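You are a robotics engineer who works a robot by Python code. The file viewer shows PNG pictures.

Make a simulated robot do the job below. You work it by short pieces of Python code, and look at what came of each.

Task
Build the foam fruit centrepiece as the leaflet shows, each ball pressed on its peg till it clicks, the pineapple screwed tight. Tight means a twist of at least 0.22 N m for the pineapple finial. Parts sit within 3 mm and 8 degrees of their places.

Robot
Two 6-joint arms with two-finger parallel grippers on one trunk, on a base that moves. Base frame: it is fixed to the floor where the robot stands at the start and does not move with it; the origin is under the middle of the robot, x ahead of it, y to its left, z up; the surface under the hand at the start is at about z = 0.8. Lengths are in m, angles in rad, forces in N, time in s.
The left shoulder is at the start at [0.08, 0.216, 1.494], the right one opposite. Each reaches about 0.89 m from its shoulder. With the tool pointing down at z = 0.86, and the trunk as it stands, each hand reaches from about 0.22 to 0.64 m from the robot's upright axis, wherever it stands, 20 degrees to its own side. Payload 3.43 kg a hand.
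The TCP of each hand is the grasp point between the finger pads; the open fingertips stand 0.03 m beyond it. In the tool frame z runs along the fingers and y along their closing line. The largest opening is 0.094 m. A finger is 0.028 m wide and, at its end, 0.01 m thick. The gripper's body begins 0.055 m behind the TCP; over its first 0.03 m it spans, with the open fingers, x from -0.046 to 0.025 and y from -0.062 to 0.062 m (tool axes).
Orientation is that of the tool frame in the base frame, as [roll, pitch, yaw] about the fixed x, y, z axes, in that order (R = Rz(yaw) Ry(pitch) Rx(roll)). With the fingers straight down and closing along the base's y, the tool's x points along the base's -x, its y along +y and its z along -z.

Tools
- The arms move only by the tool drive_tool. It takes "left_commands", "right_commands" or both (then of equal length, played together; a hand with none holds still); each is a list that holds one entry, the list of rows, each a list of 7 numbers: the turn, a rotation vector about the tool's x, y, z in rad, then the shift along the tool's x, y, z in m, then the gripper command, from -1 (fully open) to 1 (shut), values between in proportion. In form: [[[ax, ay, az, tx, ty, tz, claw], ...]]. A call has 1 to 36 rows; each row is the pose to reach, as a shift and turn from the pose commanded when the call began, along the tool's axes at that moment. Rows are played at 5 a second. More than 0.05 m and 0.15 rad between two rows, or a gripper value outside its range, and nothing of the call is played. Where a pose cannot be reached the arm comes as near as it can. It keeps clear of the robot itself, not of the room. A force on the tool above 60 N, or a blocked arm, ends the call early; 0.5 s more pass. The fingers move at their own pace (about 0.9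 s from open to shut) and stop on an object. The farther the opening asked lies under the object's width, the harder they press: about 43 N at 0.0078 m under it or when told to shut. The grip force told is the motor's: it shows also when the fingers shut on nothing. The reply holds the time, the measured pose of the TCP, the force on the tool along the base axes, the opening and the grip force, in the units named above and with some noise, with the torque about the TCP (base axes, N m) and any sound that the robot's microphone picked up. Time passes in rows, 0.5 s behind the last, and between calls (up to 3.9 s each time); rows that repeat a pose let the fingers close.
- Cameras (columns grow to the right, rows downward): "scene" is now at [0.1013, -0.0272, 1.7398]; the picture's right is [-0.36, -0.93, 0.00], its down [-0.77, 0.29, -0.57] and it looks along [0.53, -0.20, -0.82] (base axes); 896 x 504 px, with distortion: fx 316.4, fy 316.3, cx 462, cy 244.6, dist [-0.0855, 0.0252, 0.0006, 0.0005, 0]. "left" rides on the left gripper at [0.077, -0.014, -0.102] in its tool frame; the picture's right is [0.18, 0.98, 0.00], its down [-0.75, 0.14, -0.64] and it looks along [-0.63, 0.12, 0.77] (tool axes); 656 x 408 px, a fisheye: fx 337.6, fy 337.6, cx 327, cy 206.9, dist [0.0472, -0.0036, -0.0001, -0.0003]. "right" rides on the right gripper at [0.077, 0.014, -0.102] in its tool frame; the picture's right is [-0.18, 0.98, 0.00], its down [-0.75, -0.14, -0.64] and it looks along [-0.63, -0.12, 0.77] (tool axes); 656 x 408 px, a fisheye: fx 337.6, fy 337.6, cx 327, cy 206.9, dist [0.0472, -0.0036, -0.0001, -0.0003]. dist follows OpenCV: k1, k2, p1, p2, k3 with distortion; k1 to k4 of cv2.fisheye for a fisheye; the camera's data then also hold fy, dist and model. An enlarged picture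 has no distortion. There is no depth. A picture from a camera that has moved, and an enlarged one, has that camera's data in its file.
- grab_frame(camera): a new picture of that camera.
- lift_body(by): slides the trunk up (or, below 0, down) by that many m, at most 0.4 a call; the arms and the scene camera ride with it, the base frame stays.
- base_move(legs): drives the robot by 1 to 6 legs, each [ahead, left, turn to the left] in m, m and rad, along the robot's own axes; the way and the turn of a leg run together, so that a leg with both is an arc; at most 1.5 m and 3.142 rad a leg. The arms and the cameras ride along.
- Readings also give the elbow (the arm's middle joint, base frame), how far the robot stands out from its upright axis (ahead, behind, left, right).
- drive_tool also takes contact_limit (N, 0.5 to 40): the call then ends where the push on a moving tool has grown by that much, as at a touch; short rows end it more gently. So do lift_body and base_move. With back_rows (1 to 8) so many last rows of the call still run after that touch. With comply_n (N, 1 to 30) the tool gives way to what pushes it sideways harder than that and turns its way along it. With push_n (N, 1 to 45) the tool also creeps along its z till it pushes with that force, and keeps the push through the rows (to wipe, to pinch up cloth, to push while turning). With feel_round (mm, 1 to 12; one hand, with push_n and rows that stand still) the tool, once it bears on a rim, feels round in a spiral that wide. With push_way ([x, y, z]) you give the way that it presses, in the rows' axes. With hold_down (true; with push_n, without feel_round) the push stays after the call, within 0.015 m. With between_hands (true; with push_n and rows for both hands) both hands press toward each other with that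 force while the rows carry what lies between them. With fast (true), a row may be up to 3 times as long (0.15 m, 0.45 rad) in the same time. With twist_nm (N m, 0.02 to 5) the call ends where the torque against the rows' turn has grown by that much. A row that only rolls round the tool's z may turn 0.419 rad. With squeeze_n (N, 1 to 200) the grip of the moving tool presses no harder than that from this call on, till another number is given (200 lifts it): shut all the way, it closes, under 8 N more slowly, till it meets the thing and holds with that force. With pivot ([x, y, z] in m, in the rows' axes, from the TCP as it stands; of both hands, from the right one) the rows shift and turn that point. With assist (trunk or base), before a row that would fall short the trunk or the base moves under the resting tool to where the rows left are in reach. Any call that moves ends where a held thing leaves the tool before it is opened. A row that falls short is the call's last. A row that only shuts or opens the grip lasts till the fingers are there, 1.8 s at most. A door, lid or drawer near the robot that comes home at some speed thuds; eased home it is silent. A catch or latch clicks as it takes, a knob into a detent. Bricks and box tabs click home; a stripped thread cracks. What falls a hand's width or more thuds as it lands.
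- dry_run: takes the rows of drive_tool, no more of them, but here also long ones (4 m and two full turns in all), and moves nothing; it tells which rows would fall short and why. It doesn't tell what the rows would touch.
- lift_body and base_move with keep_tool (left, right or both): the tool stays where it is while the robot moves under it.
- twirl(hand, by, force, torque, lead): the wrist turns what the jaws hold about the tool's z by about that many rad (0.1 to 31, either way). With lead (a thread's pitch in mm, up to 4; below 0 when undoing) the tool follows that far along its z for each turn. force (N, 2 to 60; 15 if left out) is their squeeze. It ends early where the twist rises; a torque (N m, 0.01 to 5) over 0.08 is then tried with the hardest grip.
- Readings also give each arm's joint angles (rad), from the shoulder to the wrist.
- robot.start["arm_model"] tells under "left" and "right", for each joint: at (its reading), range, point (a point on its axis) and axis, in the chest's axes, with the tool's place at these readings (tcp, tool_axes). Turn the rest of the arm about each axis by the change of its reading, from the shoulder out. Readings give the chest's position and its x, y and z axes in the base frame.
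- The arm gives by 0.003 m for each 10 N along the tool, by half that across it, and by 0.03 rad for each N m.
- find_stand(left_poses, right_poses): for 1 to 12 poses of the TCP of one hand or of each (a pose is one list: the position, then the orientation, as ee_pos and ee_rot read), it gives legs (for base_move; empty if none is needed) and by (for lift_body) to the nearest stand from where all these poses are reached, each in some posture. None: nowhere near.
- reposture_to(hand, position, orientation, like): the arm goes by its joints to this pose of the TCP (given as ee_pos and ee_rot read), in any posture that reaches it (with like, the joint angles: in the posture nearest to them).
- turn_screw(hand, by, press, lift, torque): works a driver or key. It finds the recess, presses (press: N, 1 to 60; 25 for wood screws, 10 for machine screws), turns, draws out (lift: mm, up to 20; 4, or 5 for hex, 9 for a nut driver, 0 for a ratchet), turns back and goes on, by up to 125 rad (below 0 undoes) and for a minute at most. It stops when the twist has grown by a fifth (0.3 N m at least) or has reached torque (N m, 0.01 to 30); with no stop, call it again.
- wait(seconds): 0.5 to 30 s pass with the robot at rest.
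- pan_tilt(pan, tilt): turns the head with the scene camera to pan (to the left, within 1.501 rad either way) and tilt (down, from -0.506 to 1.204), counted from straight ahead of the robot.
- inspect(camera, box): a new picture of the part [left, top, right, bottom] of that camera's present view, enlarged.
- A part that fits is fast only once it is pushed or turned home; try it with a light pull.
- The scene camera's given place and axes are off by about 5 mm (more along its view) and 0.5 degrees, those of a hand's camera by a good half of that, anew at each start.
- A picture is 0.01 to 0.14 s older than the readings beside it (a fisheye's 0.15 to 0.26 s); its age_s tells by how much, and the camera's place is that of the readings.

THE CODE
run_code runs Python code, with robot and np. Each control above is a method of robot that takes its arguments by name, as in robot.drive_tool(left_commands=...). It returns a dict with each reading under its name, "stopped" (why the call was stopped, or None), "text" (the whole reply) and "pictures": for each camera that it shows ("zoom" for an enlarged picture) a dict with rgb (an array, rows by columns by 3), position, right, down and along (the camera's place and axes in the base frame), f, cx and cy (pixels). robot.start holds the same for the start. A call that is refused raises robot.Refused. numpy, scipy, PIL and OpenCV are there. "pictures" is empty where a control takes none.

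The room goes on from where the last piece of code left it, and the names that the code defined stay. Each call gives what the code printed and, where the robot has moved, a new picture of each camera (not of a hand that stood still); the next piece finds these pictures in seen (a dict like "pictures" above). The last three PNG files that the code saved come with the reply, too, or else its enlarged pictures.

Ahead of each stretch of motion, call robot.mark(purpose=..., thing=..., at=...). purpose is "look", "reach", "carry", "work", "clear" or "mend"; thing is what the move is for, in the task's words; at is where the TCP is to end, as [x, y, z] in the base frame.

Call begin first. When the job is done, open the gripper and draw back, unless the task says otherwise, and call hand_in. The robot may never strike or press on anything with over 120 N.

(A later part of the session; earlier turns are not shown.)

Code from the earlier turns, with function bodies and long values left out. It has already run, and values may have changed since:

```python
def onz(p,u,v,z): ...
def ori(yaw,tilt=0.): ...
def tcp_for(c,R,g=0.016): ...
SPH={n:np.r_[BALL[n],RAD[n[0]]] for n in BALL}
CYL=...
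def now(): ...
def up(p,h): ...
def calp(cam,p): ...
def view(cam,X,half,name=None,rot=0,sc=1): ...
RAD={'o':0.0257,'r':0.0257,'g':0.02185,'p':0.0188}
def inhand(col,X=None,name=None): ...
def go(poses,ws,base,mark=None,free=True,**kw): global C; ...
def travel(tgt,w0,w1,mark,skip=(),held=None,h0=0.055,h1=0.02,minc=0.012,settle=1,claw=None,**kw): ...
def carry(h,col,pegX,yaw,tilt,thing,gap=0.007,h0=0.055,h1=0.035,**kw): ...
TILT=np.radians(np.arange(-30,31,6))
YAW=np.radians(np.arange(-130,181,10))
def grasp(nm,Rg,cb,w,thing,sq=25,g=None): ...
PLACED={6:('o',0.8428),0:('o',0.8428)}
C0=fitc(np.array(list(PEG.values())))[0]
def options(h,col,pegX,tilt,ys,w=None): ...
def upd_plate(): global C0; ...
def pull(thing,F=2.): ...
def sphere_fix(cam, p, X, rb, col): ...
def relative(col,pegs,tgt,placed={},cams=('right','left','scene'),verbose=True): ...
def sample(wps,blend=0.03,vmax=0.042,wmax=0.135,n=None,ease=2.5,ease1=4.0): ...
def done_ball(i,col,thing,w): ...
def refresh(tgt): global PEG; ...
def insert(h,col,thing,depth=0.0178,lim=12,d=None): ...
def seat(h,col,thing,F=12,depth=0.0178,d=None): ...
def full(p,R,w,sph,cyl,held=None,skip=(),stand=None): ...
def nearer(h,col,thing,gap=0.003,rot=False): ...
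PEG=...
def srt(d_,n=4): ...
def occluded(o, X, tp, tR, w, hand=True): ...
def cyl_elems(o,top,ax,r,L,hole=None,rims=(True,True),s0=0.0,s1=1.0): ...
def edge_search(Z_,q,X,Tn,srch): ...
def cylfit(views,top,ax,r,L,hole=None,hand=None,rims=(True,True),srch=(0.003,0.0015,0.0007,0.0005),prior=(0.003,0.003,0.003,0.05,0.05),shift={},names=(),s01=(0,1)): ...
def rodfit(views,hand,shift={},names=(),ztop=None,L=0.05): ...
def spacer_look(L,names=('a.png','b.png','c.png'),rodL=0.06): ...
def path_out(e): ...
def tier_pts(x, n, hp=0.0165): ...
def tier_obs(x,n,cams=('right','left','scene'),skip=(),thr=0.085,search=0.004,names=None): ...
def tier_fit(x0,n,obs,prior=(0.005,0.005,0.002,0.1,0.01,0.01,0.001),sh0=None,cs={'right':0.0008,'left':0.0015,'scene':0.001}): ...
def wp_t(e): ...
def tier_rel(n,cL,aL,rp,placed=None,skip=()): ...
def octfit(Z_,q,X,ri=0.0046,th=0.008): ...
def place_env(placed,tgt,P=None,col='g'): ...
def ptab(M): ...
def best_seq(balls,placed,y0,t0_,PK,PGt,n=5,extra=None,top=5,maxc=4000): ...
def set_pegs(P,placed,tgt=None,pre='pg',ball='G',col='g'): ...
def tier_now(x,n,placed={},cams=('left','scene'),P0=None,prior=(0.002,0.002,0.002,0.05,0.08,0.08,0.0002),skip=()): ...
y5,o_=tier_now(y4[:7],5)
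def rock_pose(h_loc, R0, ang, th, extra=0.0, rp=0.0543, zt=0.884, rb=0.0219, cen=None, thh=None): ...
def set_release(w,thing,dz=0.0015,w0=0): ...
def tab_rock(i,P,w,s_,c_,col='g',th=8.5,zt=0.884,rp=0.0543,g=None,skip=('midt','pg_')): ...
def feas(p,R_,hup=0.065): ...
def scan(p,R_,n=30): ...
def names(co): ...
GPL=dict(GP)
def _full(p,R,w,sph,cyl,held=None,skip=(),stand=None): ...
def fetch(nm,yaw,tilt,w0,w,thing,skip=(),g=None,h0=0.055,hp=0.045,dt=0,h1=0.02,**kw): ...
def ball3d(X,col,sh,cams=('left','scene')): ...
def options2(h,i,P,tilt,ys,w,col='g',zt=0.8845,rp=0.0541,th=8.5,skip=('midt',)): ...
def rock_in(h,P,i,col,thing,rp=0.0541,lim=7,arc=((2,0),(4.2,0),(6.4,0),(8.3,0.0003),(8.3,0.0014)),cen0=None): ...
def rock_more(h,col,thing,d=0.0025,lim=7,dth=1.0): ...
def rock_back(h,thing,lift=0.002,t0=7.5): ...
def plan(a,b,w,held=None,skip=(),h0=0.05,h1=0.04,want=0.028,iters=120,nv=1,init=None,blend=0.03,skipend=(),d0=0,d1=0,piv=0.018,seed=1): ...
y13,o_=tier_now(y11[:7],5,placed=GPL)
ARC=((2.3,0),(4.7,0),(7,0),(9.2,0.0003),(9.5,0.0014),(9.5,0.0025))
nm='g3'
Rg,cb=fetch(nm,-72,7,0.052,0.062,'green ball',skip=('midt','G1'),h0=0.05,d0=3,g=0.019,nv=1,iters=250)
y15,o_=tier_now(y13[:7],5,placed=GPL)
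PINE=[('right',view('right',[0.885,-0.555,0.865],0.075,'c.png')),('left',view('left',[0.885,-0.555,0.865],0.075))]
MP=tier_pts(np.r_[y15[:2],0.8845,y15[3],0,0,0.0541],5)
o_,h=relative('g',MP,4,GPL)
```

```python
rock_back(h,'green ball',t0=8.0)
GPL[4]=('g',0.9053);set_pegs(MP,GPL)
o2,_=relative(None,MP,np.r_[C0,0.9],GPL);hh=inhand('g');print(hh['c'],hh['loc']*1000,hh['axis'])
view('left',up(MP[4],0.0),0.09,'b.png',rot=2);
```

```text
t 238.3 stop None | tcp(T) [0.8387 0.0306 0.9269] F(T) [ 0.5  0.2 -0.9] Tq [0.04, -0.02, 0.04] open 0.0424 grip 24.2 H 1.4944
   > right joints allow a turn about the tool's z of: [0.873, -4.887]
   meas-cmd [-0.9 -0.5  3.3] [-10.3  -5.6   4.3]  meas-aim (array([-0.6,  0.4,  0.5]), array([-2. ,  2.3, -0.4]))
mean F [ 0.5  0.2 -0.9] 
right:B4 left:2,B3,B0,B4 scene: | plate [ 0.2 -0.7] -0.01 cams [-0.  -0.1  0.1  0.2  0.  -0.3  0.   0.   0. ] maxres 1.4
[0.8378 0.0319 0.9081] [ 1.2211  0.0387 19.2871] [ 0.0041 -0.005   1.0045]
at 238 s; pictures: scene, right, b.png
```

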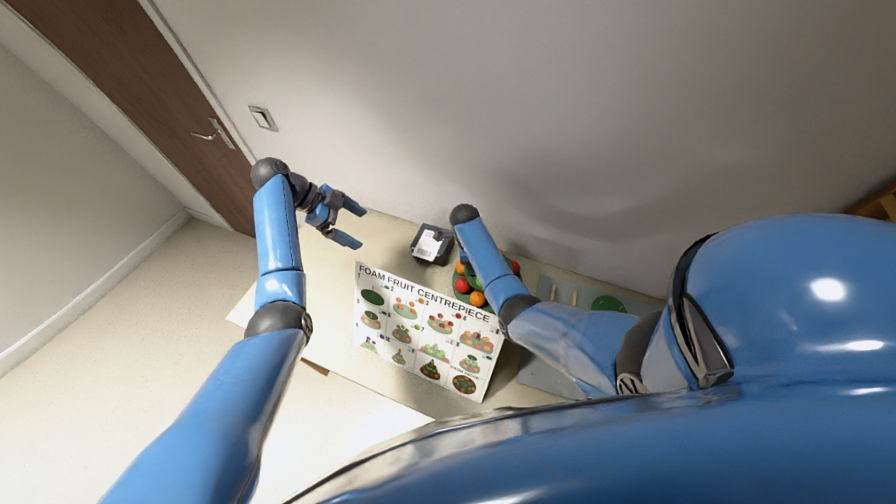

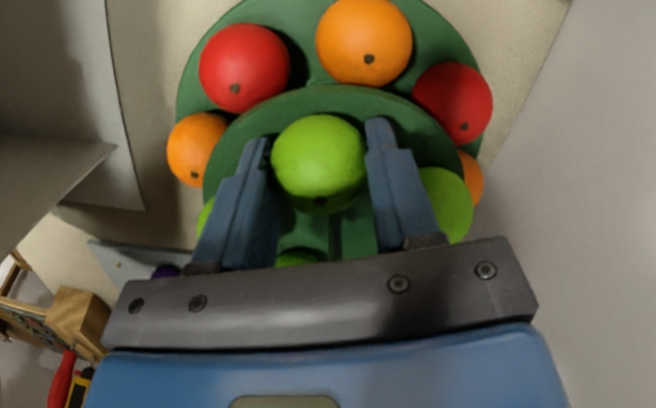

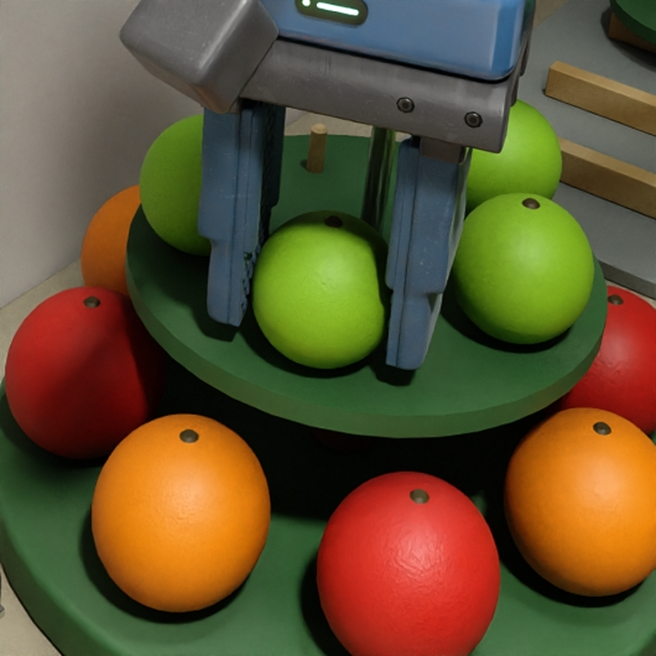

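```python
set_release(0.0505,'green ball',dz=0.002)
nm='g5';Rg,cb=fetch(nm,-88,13,0.0505,0.062,'green ball',skip=('midt','G4'),h0=0.075,g=0.018,nv=2,iters=400)
def tier_balls(P,placed,col='g'):
    o_,_=relative(None,PEG,np.r_[C0,0.84],PLACED);sh=o_['cam'];out={}
    for i in placed:
        X,n_=ball3d(up(P[i],RAD[col]-0.017),col,sh)
        if X is not None: out[i]=X;print(i,X.round(4),((X[:2]-P[i][:2])*1000).round(1),n_)
    return out,o_
gb,o_=tier_balls(MP,GPL)
view('left',y5[:3],0.09,'b.png',rot=2);PINE.append(('right',view('right',[0.885,-0.555,0.865],0.075,'c.png')))
```

```text
meas-cmd [ 0.2 -2.4  3.8] [-13.6  -4.5   5.9]  meas-aim (array([ 1.1, -1.9,  0.5]), array([-3.3,  1.1,  1.6]))
released 0.0501 [-0.2 -0.  -0.4] None
via [ 0.01  -0.062  0.026  0.021 -0.008  0.027  0.052  0.026  0.024 -0.015] cost 1.022
clear (0.02, 'f:G0') []
rows 24
t 244.1 stop None | tcp(T) [ 0.7044 -0.615   0.8879] F(T) [0.4 0.5 0.8] Tq [-0.01, 0.0, 0.0] open 0.0625 grip 0.0 H 1.4944
   > right joints allow a turn about the tool's z of: [2.269, -3.665]
   meas-cmd [ 1.7 -0.9  8. ] [-5.5 -5.5  2. ]  meas-aim (array([-1.7,  1. , -2.7]), array([ 5.6, -1.5, -0.6]))
g5 by size [ 0.7073 -0.6231  0.8293] by height [ 0.7072 -0.6239  0.8282] prior [ 0.7066 -0.6211  0.8282] n 167 dot [ 0.7072 -0.6238  0.8503]
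right: left:B2,B4,B5,B3,B1 scene:B6,B0,B2,B4,B7,B5,B3 | plate [-0.1 -0.3] 0.0 cams [ 0.  -0.  -0.  -0.8  1.3 -0.2  0.3 -0.6  0.7] maxres 0.9
3 [0.8976 0.0099 0.905 ] [-0.3 -1. ] [('left', 167), ('scene', 164)]
0 [ 0.7991 -0.0202  0.905 ] [-0.5 -0.5] [('left', 141), ('scene', 180)]
1 [ 0.8357 -0.0722  0.905 ] [-0.8 -0.6] [('left', 139), ('scene', 177)]
4 [0.8375 0.0306 0.9051] [-0.2 -0.7] [('left', 180), ('scene', 149)]
at 244 s; pictures: scene, right, a.png, b.png, c.png
```

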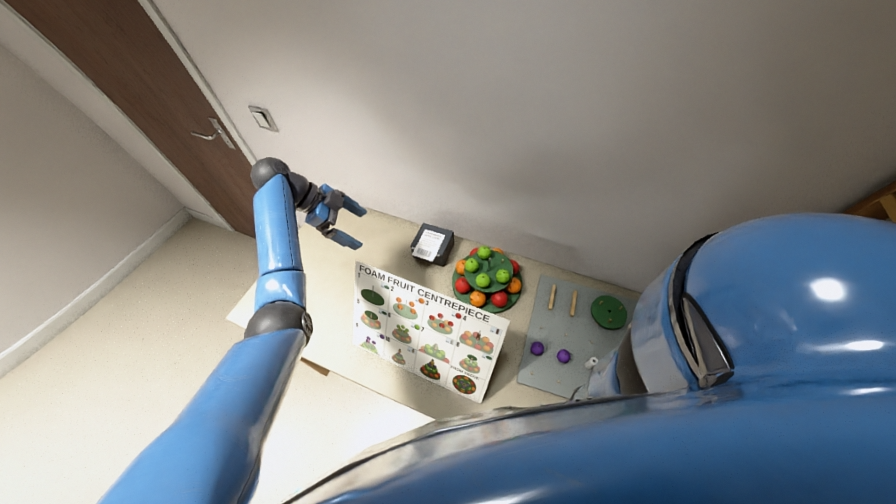

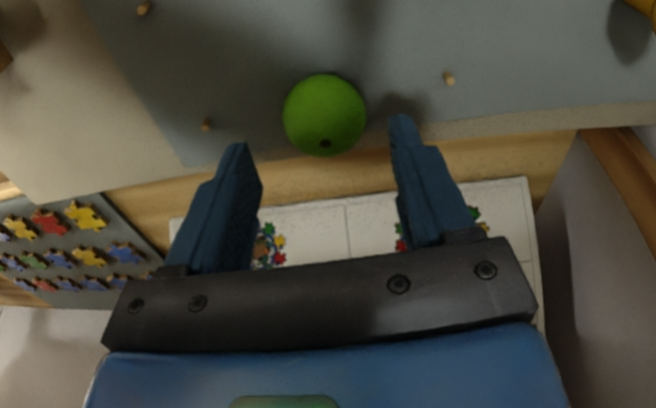

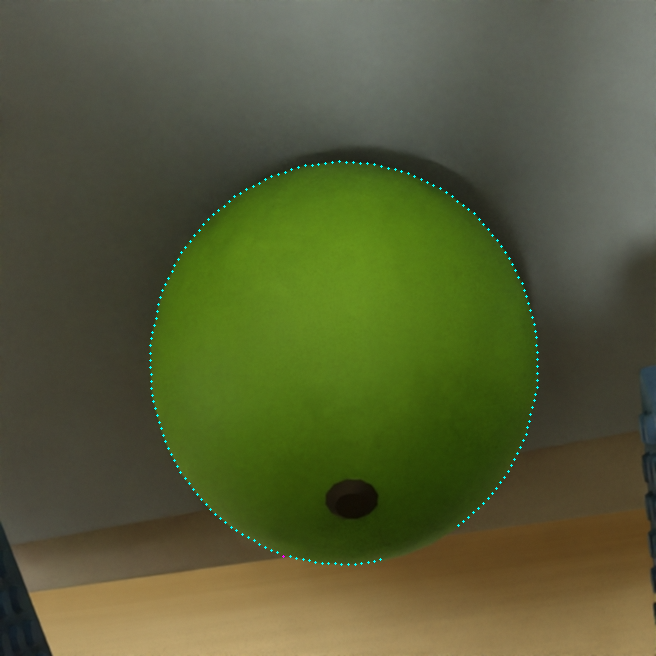

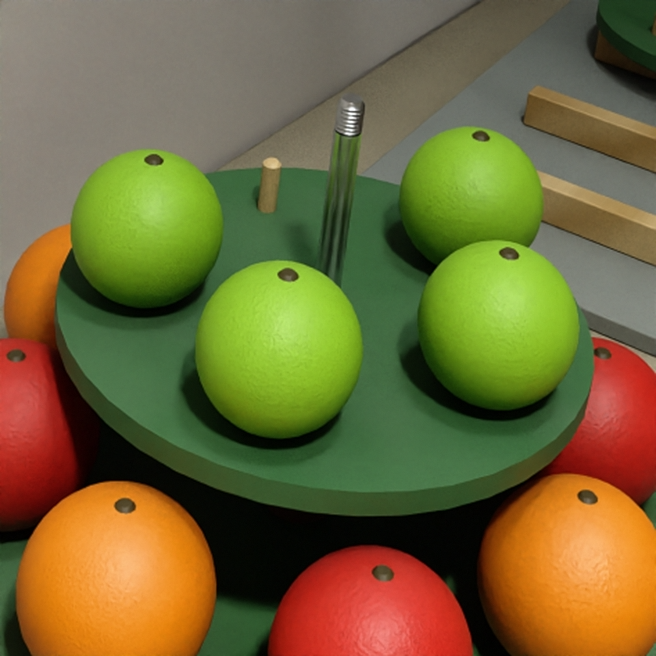

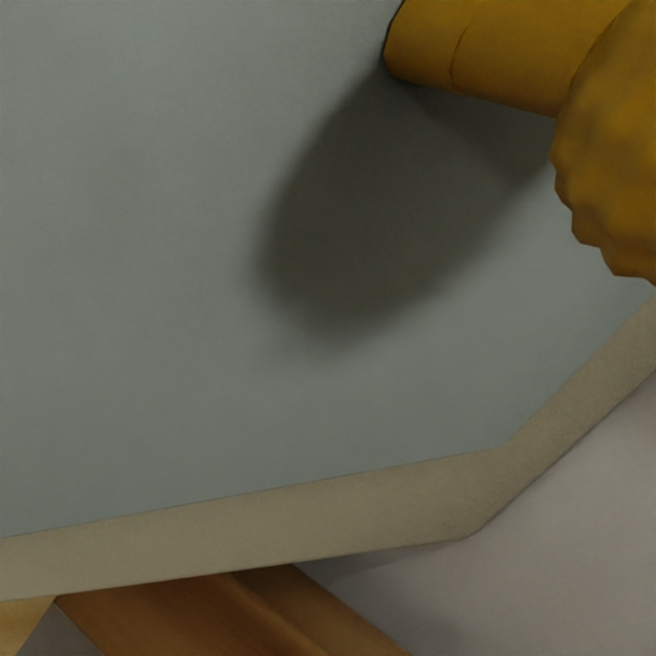

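```python
dm=np.mean([gb[i][:2]-MP[i][:2] for i in gb],0);MP={i:X+np.r_[dm,-0.0003] for i,X in MP.items()};GPL={i:('g',0.9051) for i in GPL};set_pegs(MP,GPL,2)
h=grasp(nm,Rg,cb,0.062,'green ball',g=0.018)
options2(h,2,MP,13,(-70,-75,-80,-85),0.0505,th=9.5)
carry(h,'g',MP[2],-77,13,'green ball',gap=0.010,h0=0.06,h1=0.04,settle=2,minc=0.018,nv=1,iters=250,want=0.028)
o_,h=relative('g',MP,2,GPL);view('left',up(MP[2],0.02),0.08,'b.png',rot=2);view('right',MP[2],0.06,'a.png');
```

```text
clear (0.028, 'shelf') []
t 246.9 stop None | tcp(T) [ 0.7072 -0.6197  0.8479] F(T) [-0.6 -0.6 -0.2] Tq [-0.04, -0.01, 0.0] open 0.0425 grip 24.7 H 1.4944
   > right joints allow a turn about the tool's z of: [2.269, -3.665]
   meas-cmd [2.8 0.2 8.6] [-8.6 -6.3  0.8]  meas-aim (array([0.9, 1.3, 0.6]), array([-3. , -0.8, -1.2]))
held [ 0.7081 -0.621   0.8297] loc [ 1.2 -0.  18. ] axis [0.0094 0.0112 1.0045] 140
-70 [(0.021, 'f:G1'), (0.027, 'f:midt'), (0.029, 'f:rod')] [(0.037, 'wall'), (0.038, 'h:rod'), (0.039, 'f:brown')]
-75 [(0.021, 'f:G1'), (0.027, 'f:midt'), (0.027, 'f:rod')] [(0.035, 'f:rod'), (0.036, 'wall'), (0.037, 'f:brown')]
-80 [(0.023, 'f:G1'), (0.024, 'f:rod'), (0.027, 'f:midt')] [(0.032, 'f:rod'), (0.034, 'f:brown'), (0.035, 'h:rod')]
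-85 [(0.02, 'f:rod'), (0.021, 'f:G1'), (0.027, 'f:midt')] [(0.03, 'f:rod'), (0.032, 'f:brown'), (0.034, 'h:rod')]
seat (0.016, 'f:G1')
via [ 0.009  0.029 -0.01  -0.067  0.   ] cost 0.706
clear (0.028, 'shelf') []
rows 22
t 251.4 stop None | tcp(T) [ 0.8967 -0.0515  0.9546] F(T) [0.7 0.3 0.8] Tq [0.02, 0.02, -0.01] open 0.0425 grip 25.3 H 1.4944
   > right joints allow a turn about the tool's z of: [1.047, -4.887]
   meas-cmd [0.9 1.3 3.8] [-7.2 -5.7 -0.8]  meas-aim (array([1.5, 0.6, 5. ]), array([ 4. , -2. , -4.1]))
right:2,B0,B1,held left:2,B3,B0,B1,B4,held scene:B3,B0,B1,B4 | plate [0.6 0.5] -0.33 cams [ 0.4  0.6 -0.2 -1.   0.4 -1.1 -0.1 -1.  -0.2] maxres 1.0
off [ 0.6 -0.5] +- [0.3 0.7] gap 15.0 axis [-0.006 -0.001] loc [ 1.2  0.  18. ]
at 251 s; pictures: scene, right, b.png, a.png
```

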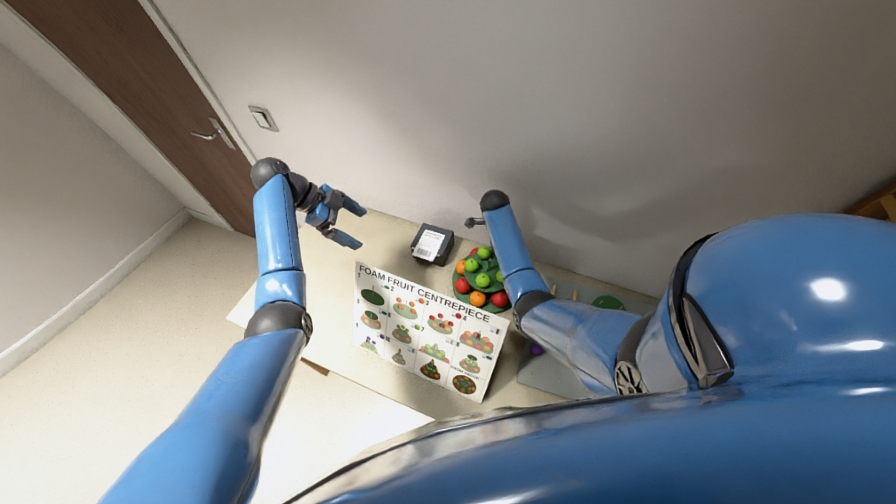

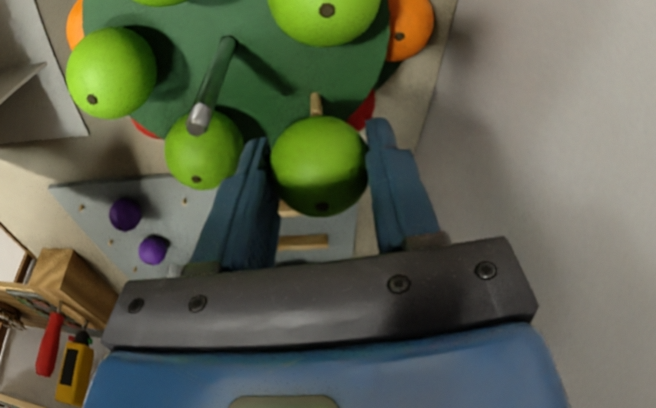

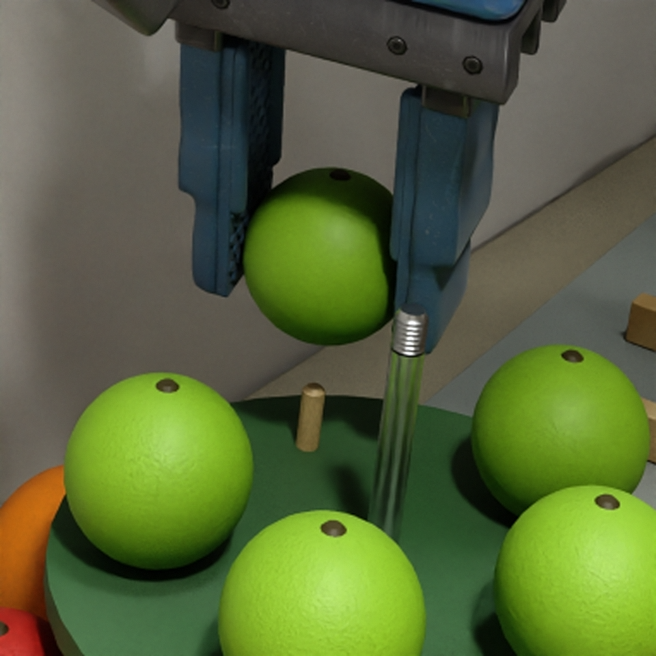

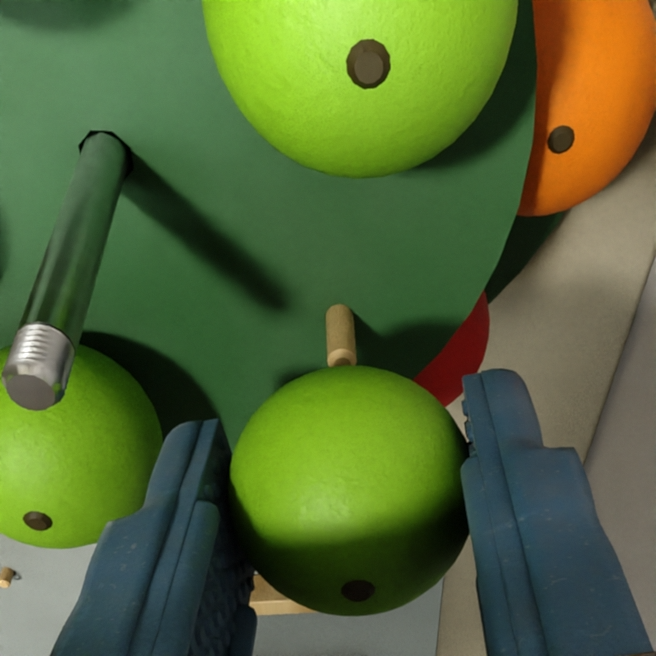

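```python
ok=rock_in(h,MP,2,'g','green ball',arc=ARC)
view('left',up(MP[2],0.0),0.09,'b.png',rot=2);
```

```text
t 254.7 stop None | tcp(T) [ 0.9025 -0.054   0.9159] F(T) [-0.7  1.1  4.2] Tq [-0.01, 0.02, 0.0] open 0.0425 grip 25.2 H 1.4937
   > right joints allow a turn about the tool's z of: [1.047, -4.712]
   > heard: snap
   meas-cmd [0.3 1.1 4.8] [-8.  -5.9  0.3]  meas-aim (array([-0.9,  0.1,  0.9]), array([-0.8, -0.2,  1. ]))
ball below level seat 8.8 loc [ 1.3 -0.  17.9] axis None HEARD snap
at 255 s; pictures: scene, right, b.png
```

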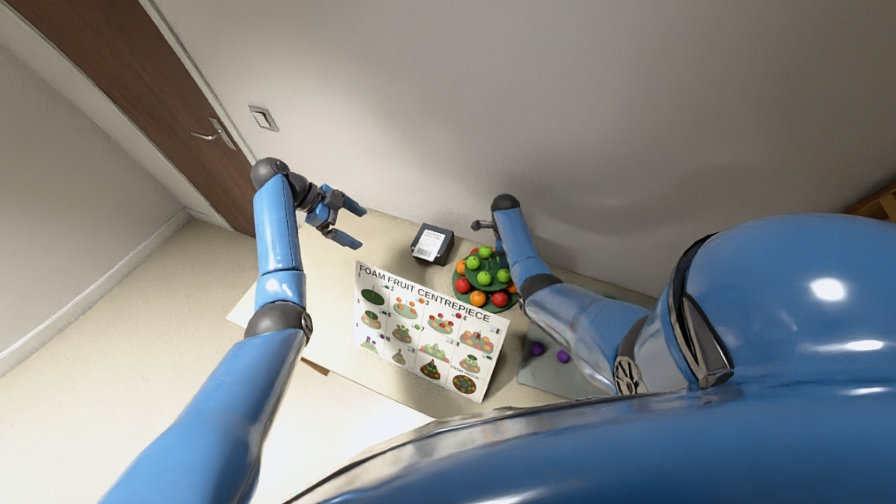

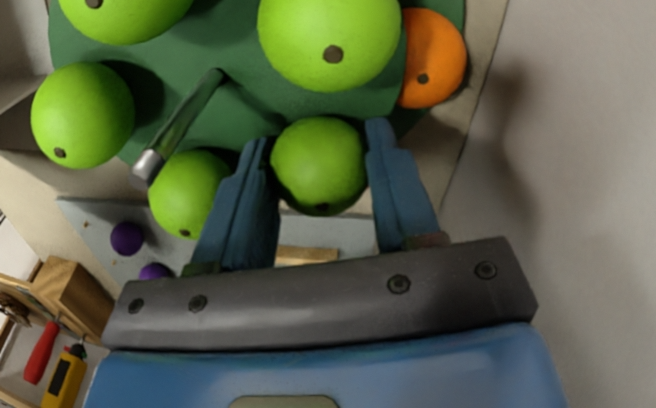

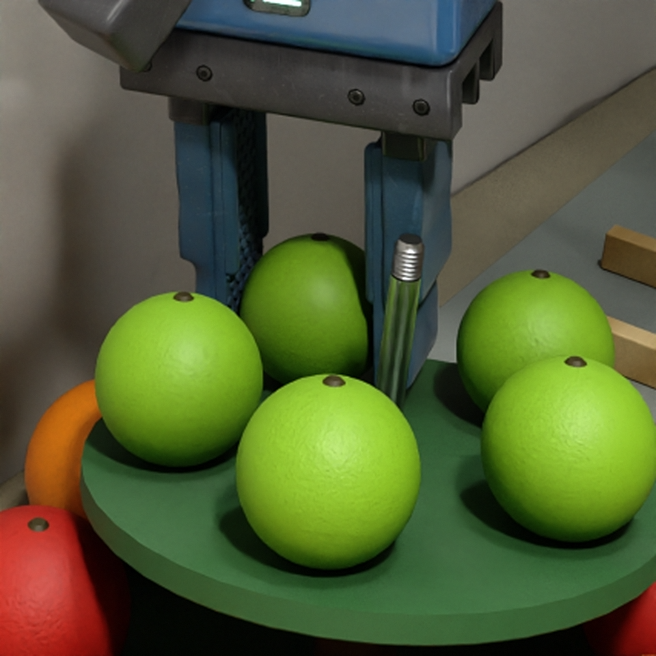

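```python
rock_back(h,'green ball',t0=8.5)
GPL[2]=('g',0.9051);set_pegs(MP,GPL)
hh=inhand('g');print(hh['c'],hh['loc']*1000,hh['axis'])
WT=np.array([CYL['white'][0],CYL['white'][1],0.857]);LW=0.0505
def tabw(c,w,g,skip,extra=()):
    M=np.zeros((len(TILT),len(YAW)))
    for i,t in enumerate(TILT):
        for j,y in enumerate(YAW):
            R_=ori(y,t);M[i,j]=min(min(full(tcp_for(up(c,z),R_,g),R_,w,SPH,CYL,skip=skip).values()) for z in(0,)+tuple(extra))
    return M
print('pick');ptab(tabw(up(WT,-0.011),0.04,0.014,('white',),(0.04,)))
print('place');ptab(tabw(np.r_[C0,0.9343-0.011],0.030,0.014,('rod',),(0.08,)))
view('left',up(MP[2],0.0),0.09,'b.png',rot=2);
```

```text
t 256.1 stop None | tcp(T) [ 0.897  -0.0508  0.9275] F(T) [-1.   0.5 -0.4] Tq [0.01, -0.01, 0.0] open 0.0425 grip 25.3 H 1.4953
   > right joints allow a turn about the tool's z of: [1.047, -4.887]
   meas-cmd [1.4 0.2 3.4] [-6.9 -3.5  1.4]  meas-aim (array([ 0.9, -0.7,  0.9]), array([1. , 2.4, 1.1]))
mean F [-1.   0.5 -0.4] 
[ 0.8986 -0.0528  0.9087] [ 1.3231  0.0093 17.8928] [-0.0109  0.0242  1.0042]
pick
    -130-120-110-100 -90 -80 -70 -60 -50 -40 -30 -20 -10   0  10  20  30  40  50  60  70  80  90 100 110 120 130 140 150 160 170 180
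 -30   .   .  16  31  42  38  26  17  10   6   .   .   5   9  15  24  35  48  41  30  19   9   .   .   .   .   .   .   .   .   .   .
 -24   .   .   5  18  30  40  44  36  29  25  22  22  24  28  34  42  46  37  28  19  10   .   .   .   .   .   .   .   .   .   .   .
 -18   .   .   .   6  16  24  32  38  43  46  45  45  46  45  41  36  30  23  16   8   .   .   .   .   .   .   .   .   .   .   .   .
 -12   .   .   .   .   .   9  14  19  22  25  26  27  26  24  22  18  14   9   .   .   .   .   .   .   .   .   .   .   .   .   .   .
  -6   .   .   .   .   .   .   .   .   .   .   5   5   5   .   .   .   .   .   .   .   .   .   .   .   .   .   .   .   .   .   .   .
   0   .   .   .   .   .   .   .   .   .   .   .   .   .   .   .   .   .   .   .   .   .   .   .   .   .   .   .   .   .   .   .   .
   6   .   .   .   .   .   .   .   .   .   .   .   .   .   .   .   .   .   .   .   .   .   .   .   .   .   .   .   .   .   .   5   .
  12   .   .   .   .   .   .   .   .   .   .   .   .   .   .   .   .   .   .   .   .   .   .   .   9  14  19  22  25   .   .  19  24
  18  16   8   .   .   .   .   .   .   .   .   .   .   .   .   .   .   .   .   .   .   .   6  16  24  32  38  43  25   .   .  15  45
  24  28  19  10   .   .   .   .   .   .   .   .   .   .   .   .   .   .   .   .   .   5  18  30  40  44  36  29  21   .   .  12  28
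  30  41  30  19   9   .   .   .   .   .   .   .   .   .   .   .   .   .   .   .   .  16  31  42  38  26  17  10   6   .   .   5   9
place
    -130-120-110-100 -90 -80 -70 -60 -50 -40 -30 -20 -10   0  10  20  30  40  50  60  70  80  90 100 110 120 130 140 150 160 170 180
 -30  12  16  19  17  16  20  23  19  17  20  16   8   .   .   .   .   .   .   .   .   .   7  13  19  22  17   9   .   .   .   .   .
 -24  13  15  19  16  15  19  23  18  16  19  17  15   9   5   .   .   .   .   .   .   5  10  17  19  22  17  10   6   .   .   .   .
 -18  15  15  20  17  15  18  22  17  17  20  17  15  16  12   8   6   5   5   6   9  12  17  17  20  21  16  12   8   6   .   .   .
 -12  14  17  20  18  16  18  21  17  18  22  19  15  16  21  19  18  17  17  18  17  21  19  18  21  18  16  14  10   8   8   8   7
  -6  16  17  18  19  17  18  21  18  19  22  20  17  17  20  20  20  22  19  19  18  21  19  19  19  18  17  16  15  14  13  12  12
   0  18  19  20  20  19  18  20  19  20  20  18  19  18  20  20  20  20  18  18  19  20  20  19  18  20  19  20  20  18  19  18  20
   6  19  18  21  19  19  19  18  17  16  15  14  13  12  12  12  13  14  15  16  17  18  19  17  18  21  18  19  22  20  17  17  20
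  12  18  17  21  19  18  21  18  16  14  10   8   8   8   7   7   8  10  12  14  17  20  18  16  18  21  17  18  22  19  15  16  21
  18   6   9  12  17  17  20  21  16  12   8   6   .   .   .   .   4   7  10  15  15  20  17  15  18  22  17  17  20  17  15  16  12
  24   .   .   5  10  17  19  22  17  10   6   .   .   .   .   .   .   .   8  13  15  19  16  15  19  23  18  16  19  17  15   9   5
  30   .   .   .   7  13  19  22  17   9   .   .   .   .   .   .   .   .   4  12  16  19  17  16  20  23  19  17  20  16   8   .   .
at 256 s; pictures: scene, right, b.png
```

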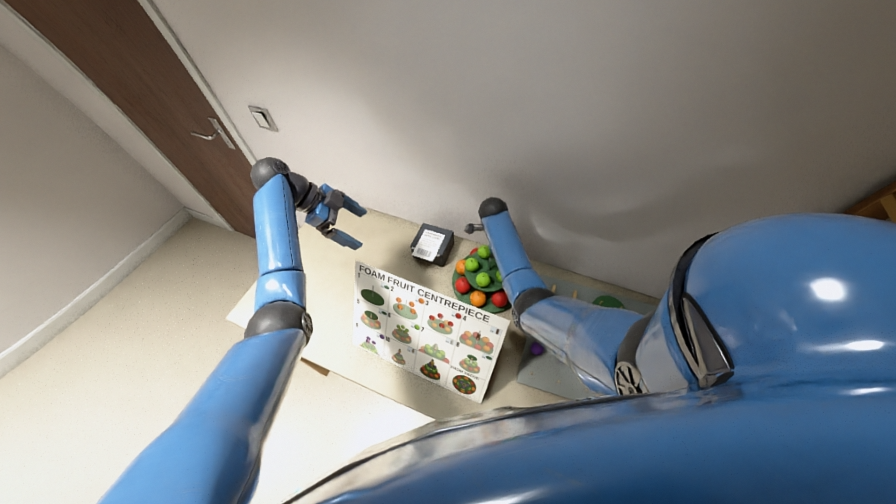

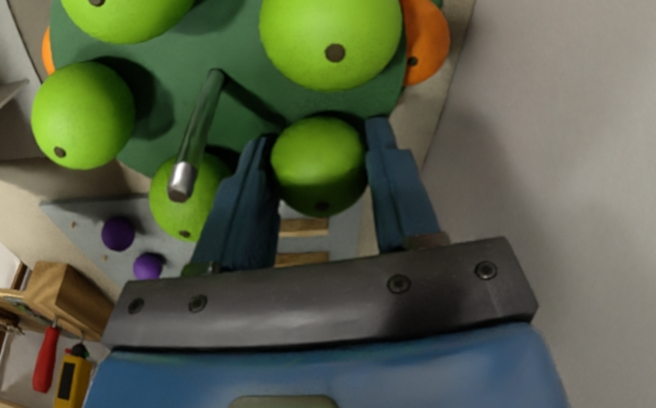

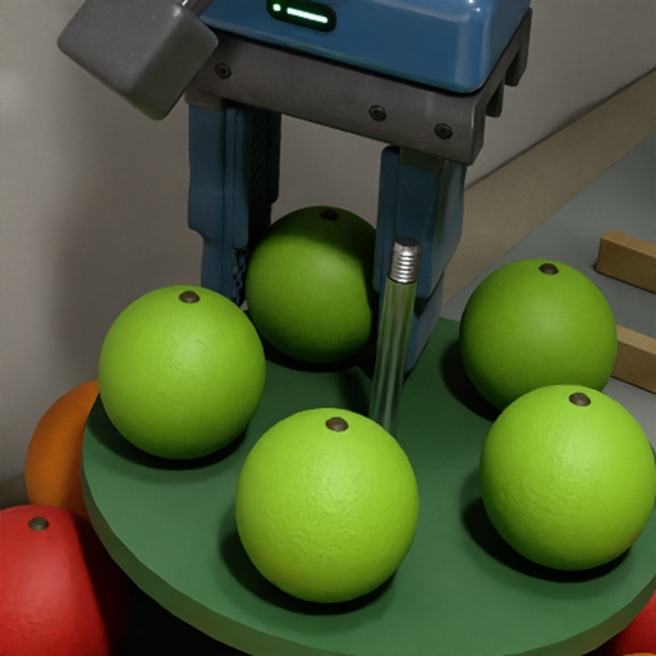

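```python
set_release(0.0495,'green ball',dz=0.0025)
for y in(-74,-70,-66):
    R_=ori(np.radians(y),np.radians(-28));print(y,srt(full(tcp_for(np.r_[C0,0.9343-0.008],R_,0.017),R_,0.030,SPH,CYL,skip=('rod',))),srt(full(tcp_for(np.r_[C0,0.9343-0.008+0.095],R_,0.017),R_,0.030,SPH,CYL,skip=('rod',)))[:2])
Rg=ori(np.radians(-75),np.radians(-28));pgw=tcp_for(up(WT,-0.008),Rg,0.017)
print(srt(full(pgw,Rg,0.04,SPH,CYL,skip=('white',))),srt(full(up(pgw,0.04),Rg,0.04,SPH,CYL,skip=('white',))))
travel((up(pgw,0.04),Rg),0.0495,0.042,('reach','white spacer'),skip=('midt','G2'),h0=0.06,h1=0.012,minc=0.016,settle=2,nv=2,iters=350)
gb,o_=tier_balls(MP,GPL)
view('left',y5[:3],0.09,'b.png',rot=2); Zw=view('right',up(WT,-0.02),0.04,'a.png')
```

```text
meas-cmd [ 0.5 -0.3  4.4] [-7.7 -2.6  1.7]  meas-aim (array([-0.9, -0.4,  1. ]), array([-0.8,  0.9,  0.3]))
released 0.0516 [-0.5  0.8 -0.7] None
-74 [(0.027, 'f:G3'), (0.028, 'f:G0'), (0.039, 'f:G2'), (0.041, 'f:G1')] [(0.056, 'leaf'), (0.073, 'q6')]
-70 [(0.026, 'f:G3'), (0.028, 'f:G0'), (0.038, 'f:G1'), (0.042, 'f:G2')] [(0.056, 'leaf'), (0.065, 'q6')]
-66 [(0.026, 'f:G0'), (0.027, 'f:G3'), (0.035, 'f:G1'), (0.044, 'f:brown')] [(0.056, 'leaf'), (0.058, 'q6')]
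[(0.051, 'red'), (0.066, 'self'), (0.069, 'q6'), (0.072, 'h:white')] [(0.032, 'q6'), (0.058, 'self'), (0.059, 'red'), (0.089, 'yel')]
via [ 0.022  0.022 -0.027  0.005 -0.122 -0.005 -0.035 -0.043 -0.017  0.082] cost 0.579
clear (0.025, 'f:G1') []
rows 17
t 260.8 stop None | tcp(T) [ 0.6972 -0.3984  0.9041] F(T) [ 0.5  0.8 -0.9] Tq [0.0, 0.0, 0.01] open 0.0413 grip 0.0 H 1.4953
   > right joints allow a turn about the tool's z of: [2.269, -3.665]
   meas-cmd [ 4.4 -0.9  7.5] [-10.8  -4.    3.9]  meas-aim (array([ 1.3,  1. , -0.3]), array([-0.1,  0.1, -0.1]))
right: left:B2,B4,B5,B3,B1 scene:B6,B2,B4,B7,B5,B3 | plate [ 0.8 -0.6] -0.04 cams [-0.   0.   0.   0.1  1.3 -0.2  0.2 -0.7  0.5] maxres 0.9
3 [0.8987 0.0096 0.905 ] [ 1.2 -0.6] [('left', 155), ('scene', 164)]
0 [ 0.8004 -0.0207  0.9049] [ 1.2 -0.3] [('left', 142), ('scene', 178)]
1 [ 0.8369 -0.0727  0.9049] [ 1.  -0.4] [('left', 139), ('scene', 171)]
4 [0.8386 0.0302 0.905 ] [ 1.3 -0.4] [('left', 180), ('scene', 151)]
2 [ 0.8977 -0.054   0.905 ] [ 1.  -0.6] [('left', 129), ('scene', 164)]
at 261 s; pictures: scene, right, b.png, a.png
```

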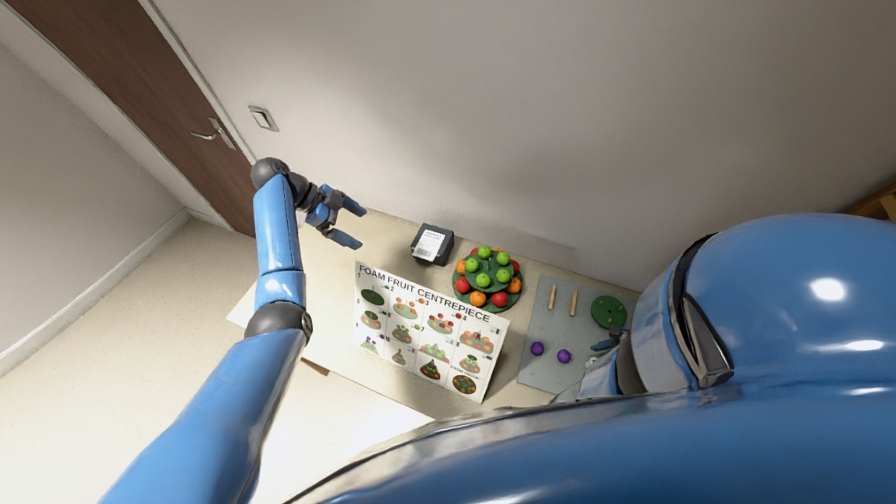

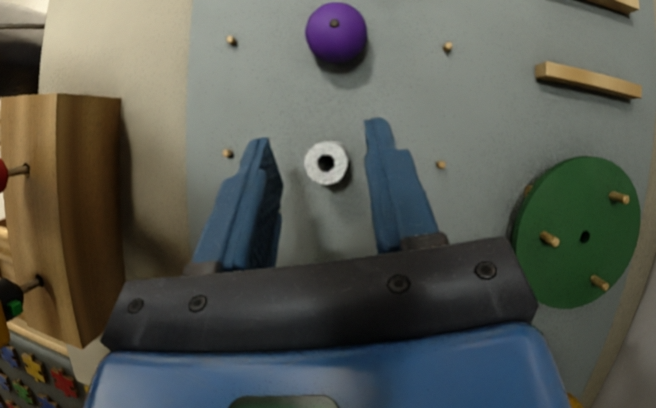

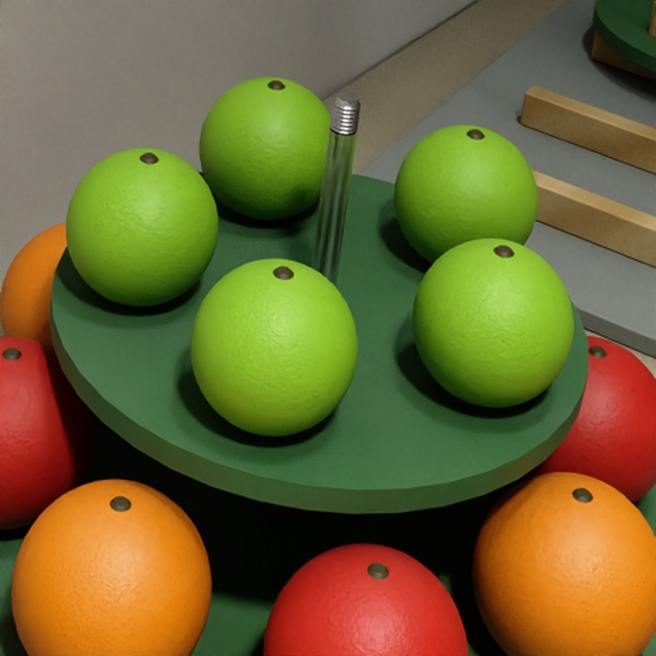

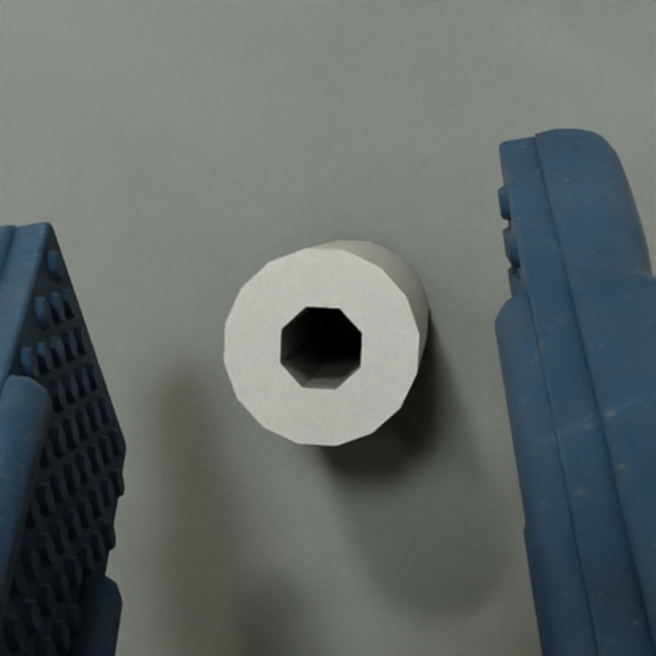

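```python
for i in PEG: PEG[i]=o_['move'](PEG[i])
upd_plate();CYL['midt'][:2]=C0;CYL['brown'][:2]=C0
MP={i:np.r_[gb[i][:2],0.9005] for i in gb};set_pegs(MP,GPL);GPL={i:('g',0.905) for i in GPL}
print('mid tier angle',np.degrees(np.angle(sum(np.exp(1j*(np.arctan2(*(MP[i][:2]-np.mean([X[:2] for X in MP.values()],0))[::-1])-2*np.pi*i/5)) for i in MP)))%360)
tp,tR=now();wt=onz(calp('right',Zw),322,347,0.857);print(wt)
fw=cylfit([('right',Zw)],wt,[0,0,1],0.0112,LW,0.0047,hand=(tp,tR,0.042),prior=(0.002,0.002,0.001,0.003,0.003),names=('a.png',));print(fw)
cur=now();pgw=tcp_for(np.r_[fw['top'][:2],0.857-0.008],Rg,0.017)
path=sample([cur,(pgw,Rg)],vmax=0.025)
go(path+[path[-1]],[0.040]*(len(path)+1),cur,('reach','white spacer'),free=False)
tp,tR=now();Zw2=view('right',fw['top'],0.03,'b.png');f2=cylfit([('right',Zw2)],fw['top'],[0,0,1],0.0112,LW,0.0047,hand=(tp,tR,0.040),prior=(0.002,0.002,0.001,0.003,0.003));print(f2,tR.T@(f2['top']-tp))
```

```text
plate [ 0.8542 -0.0208] -1.4505712631606387
mid tier angle 179.09156399987017
[ 0.6955 -0.3885  0.857 ]
{'top': array([ 0.6954, -0.3886,  0.8573]), 'ax': array([-0.0016,  0.0004,  1.    ]), 'bot': array([ 0.6955, -0.3886,  0.8068]), 'inl': [(160, 160)], 'sd': array([0.075 , 0.0812, 0.6473, 2.2356, 2.2472])}
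t 262.1 stop None | tcp(T) [ 0.6977 -0.3968  0.8657] F(T) [-0.3 -0.2 -0.2] Tq [-0.02, -0.02, 0.02] open 0.0396 grip 0.1 H 1.4954
   > right joints allow a turn about the tool's z of: [2.269, -3.665]
   meas-cmd [ 3.3 -1.9  8.1] [-10.   -3.    4.1]  meas-aim (array([-1.2, -0.5,  0.6]), array([0.9, 1.1, 0.2]))
{'top': array([ 0.6935, -0.389 ,  0.8575]), 'ax': array([-0.001, -0.   ,  1.   ]), 'bot': array([ 0.6935, -0.389 ,  0.807 ]), 'inl': [(156, 159)], 'sd': array([0.0765, 0.0821, 0.542 , 2.2354, 2.238 ])} [ 0.004  -0.0006  0.0102]
at 262 s; pictures: scene, right, a.png, b.png
```

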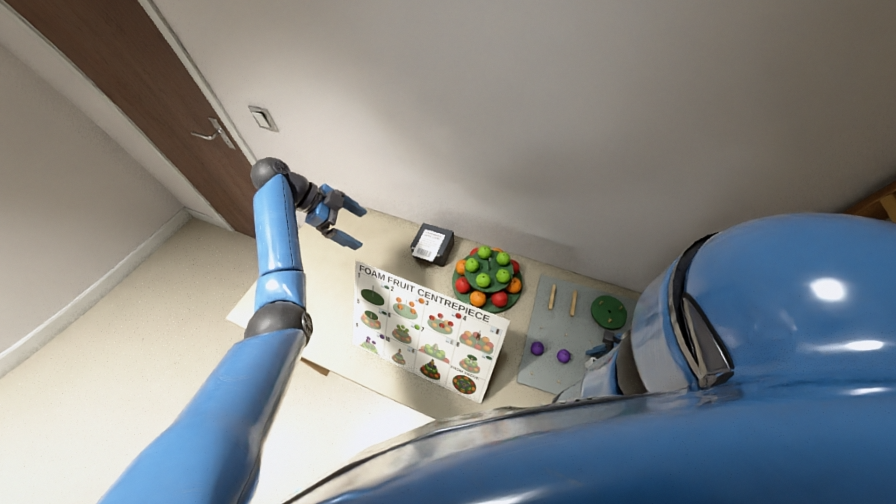

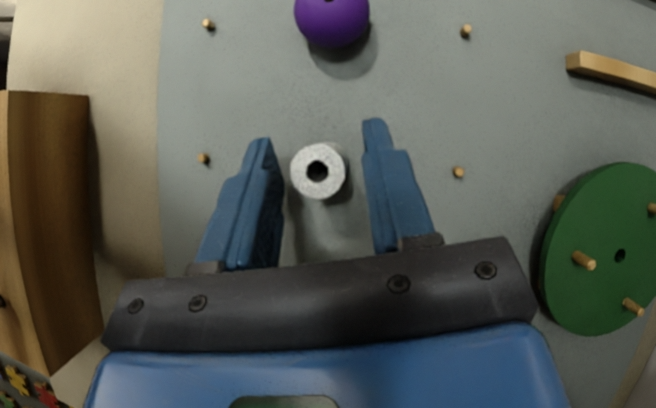

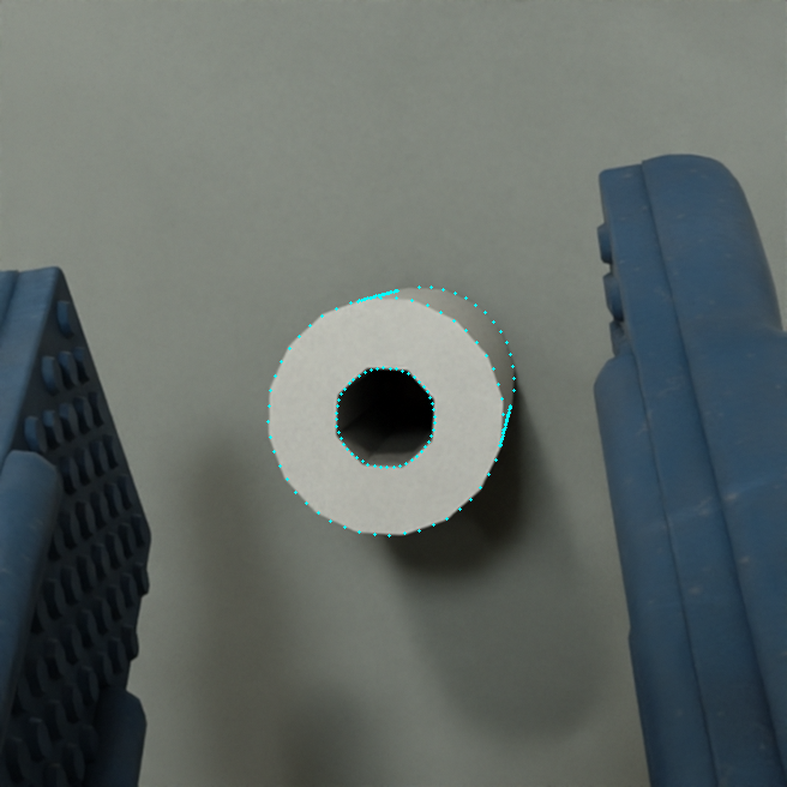

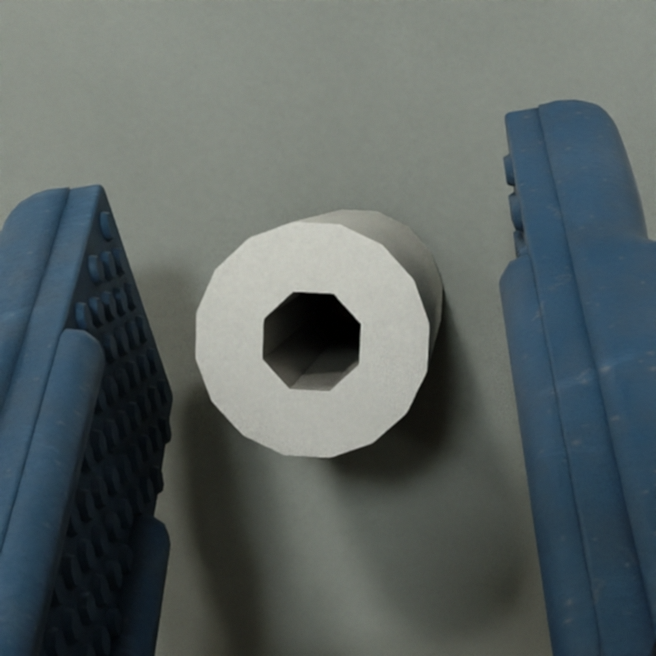

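```python
cur=now();p1=cur[0]+cur[1]@np.array([0,-0.0005,0])
go([(p1,cur[1])]*2,0,cur,('reach','white spacer'),free=False,squeeze_n=22)
tp,tR=now();Zw3=view('right',f2['top'],0.03);f3=cylfit([('right',Zw3)],f2['top'],[0,0,1],0.0112,LW,0.0047,hand=(tp,tR,0.022),prior=(0.002,0.002,0.001,0.03,0.03),names=('a.png',))
topL=tR.T@(f3['top']-tp);axL=tR.T@f3['ax'];print(f3,topL,axL)
```

```text
t 263.7 stop None | tcp(T) [ 0.6971 -0.3967  0.8655] F(T) [-0.2  0.6 -1. ] Tq [0.01, -0.01, 0.03] open 0.021 grip 19.9 H 1.4953
   > right joints allow a turn about the tool's z of: [2.269, -3.665]
   meas-cmd [ 3.3 -1.7  7.9] [-10.3  -2.2   4.1]  meas-aim (array([-0. ,  0.2, -0.2]), array([-0.4,  0.8, -0. ]))
{'top': array([ 0.6933, -0.389 ,  0.8577]), 'ax': array([ 0.0092, -0.0002,  1.    ]), 'bot': array([ 0.6929, -0.389 ,  0.8072]), 'inl': [(123, 127)], 'sd': array([0.1029, 0.0989, 0.6311, 6.5303, 3.403 ])} [ 0.004  -0.0003  0.0098] [ 0.468   0.0072 -0.8837]
at 264 s; pictures: scene, right, a.png
```

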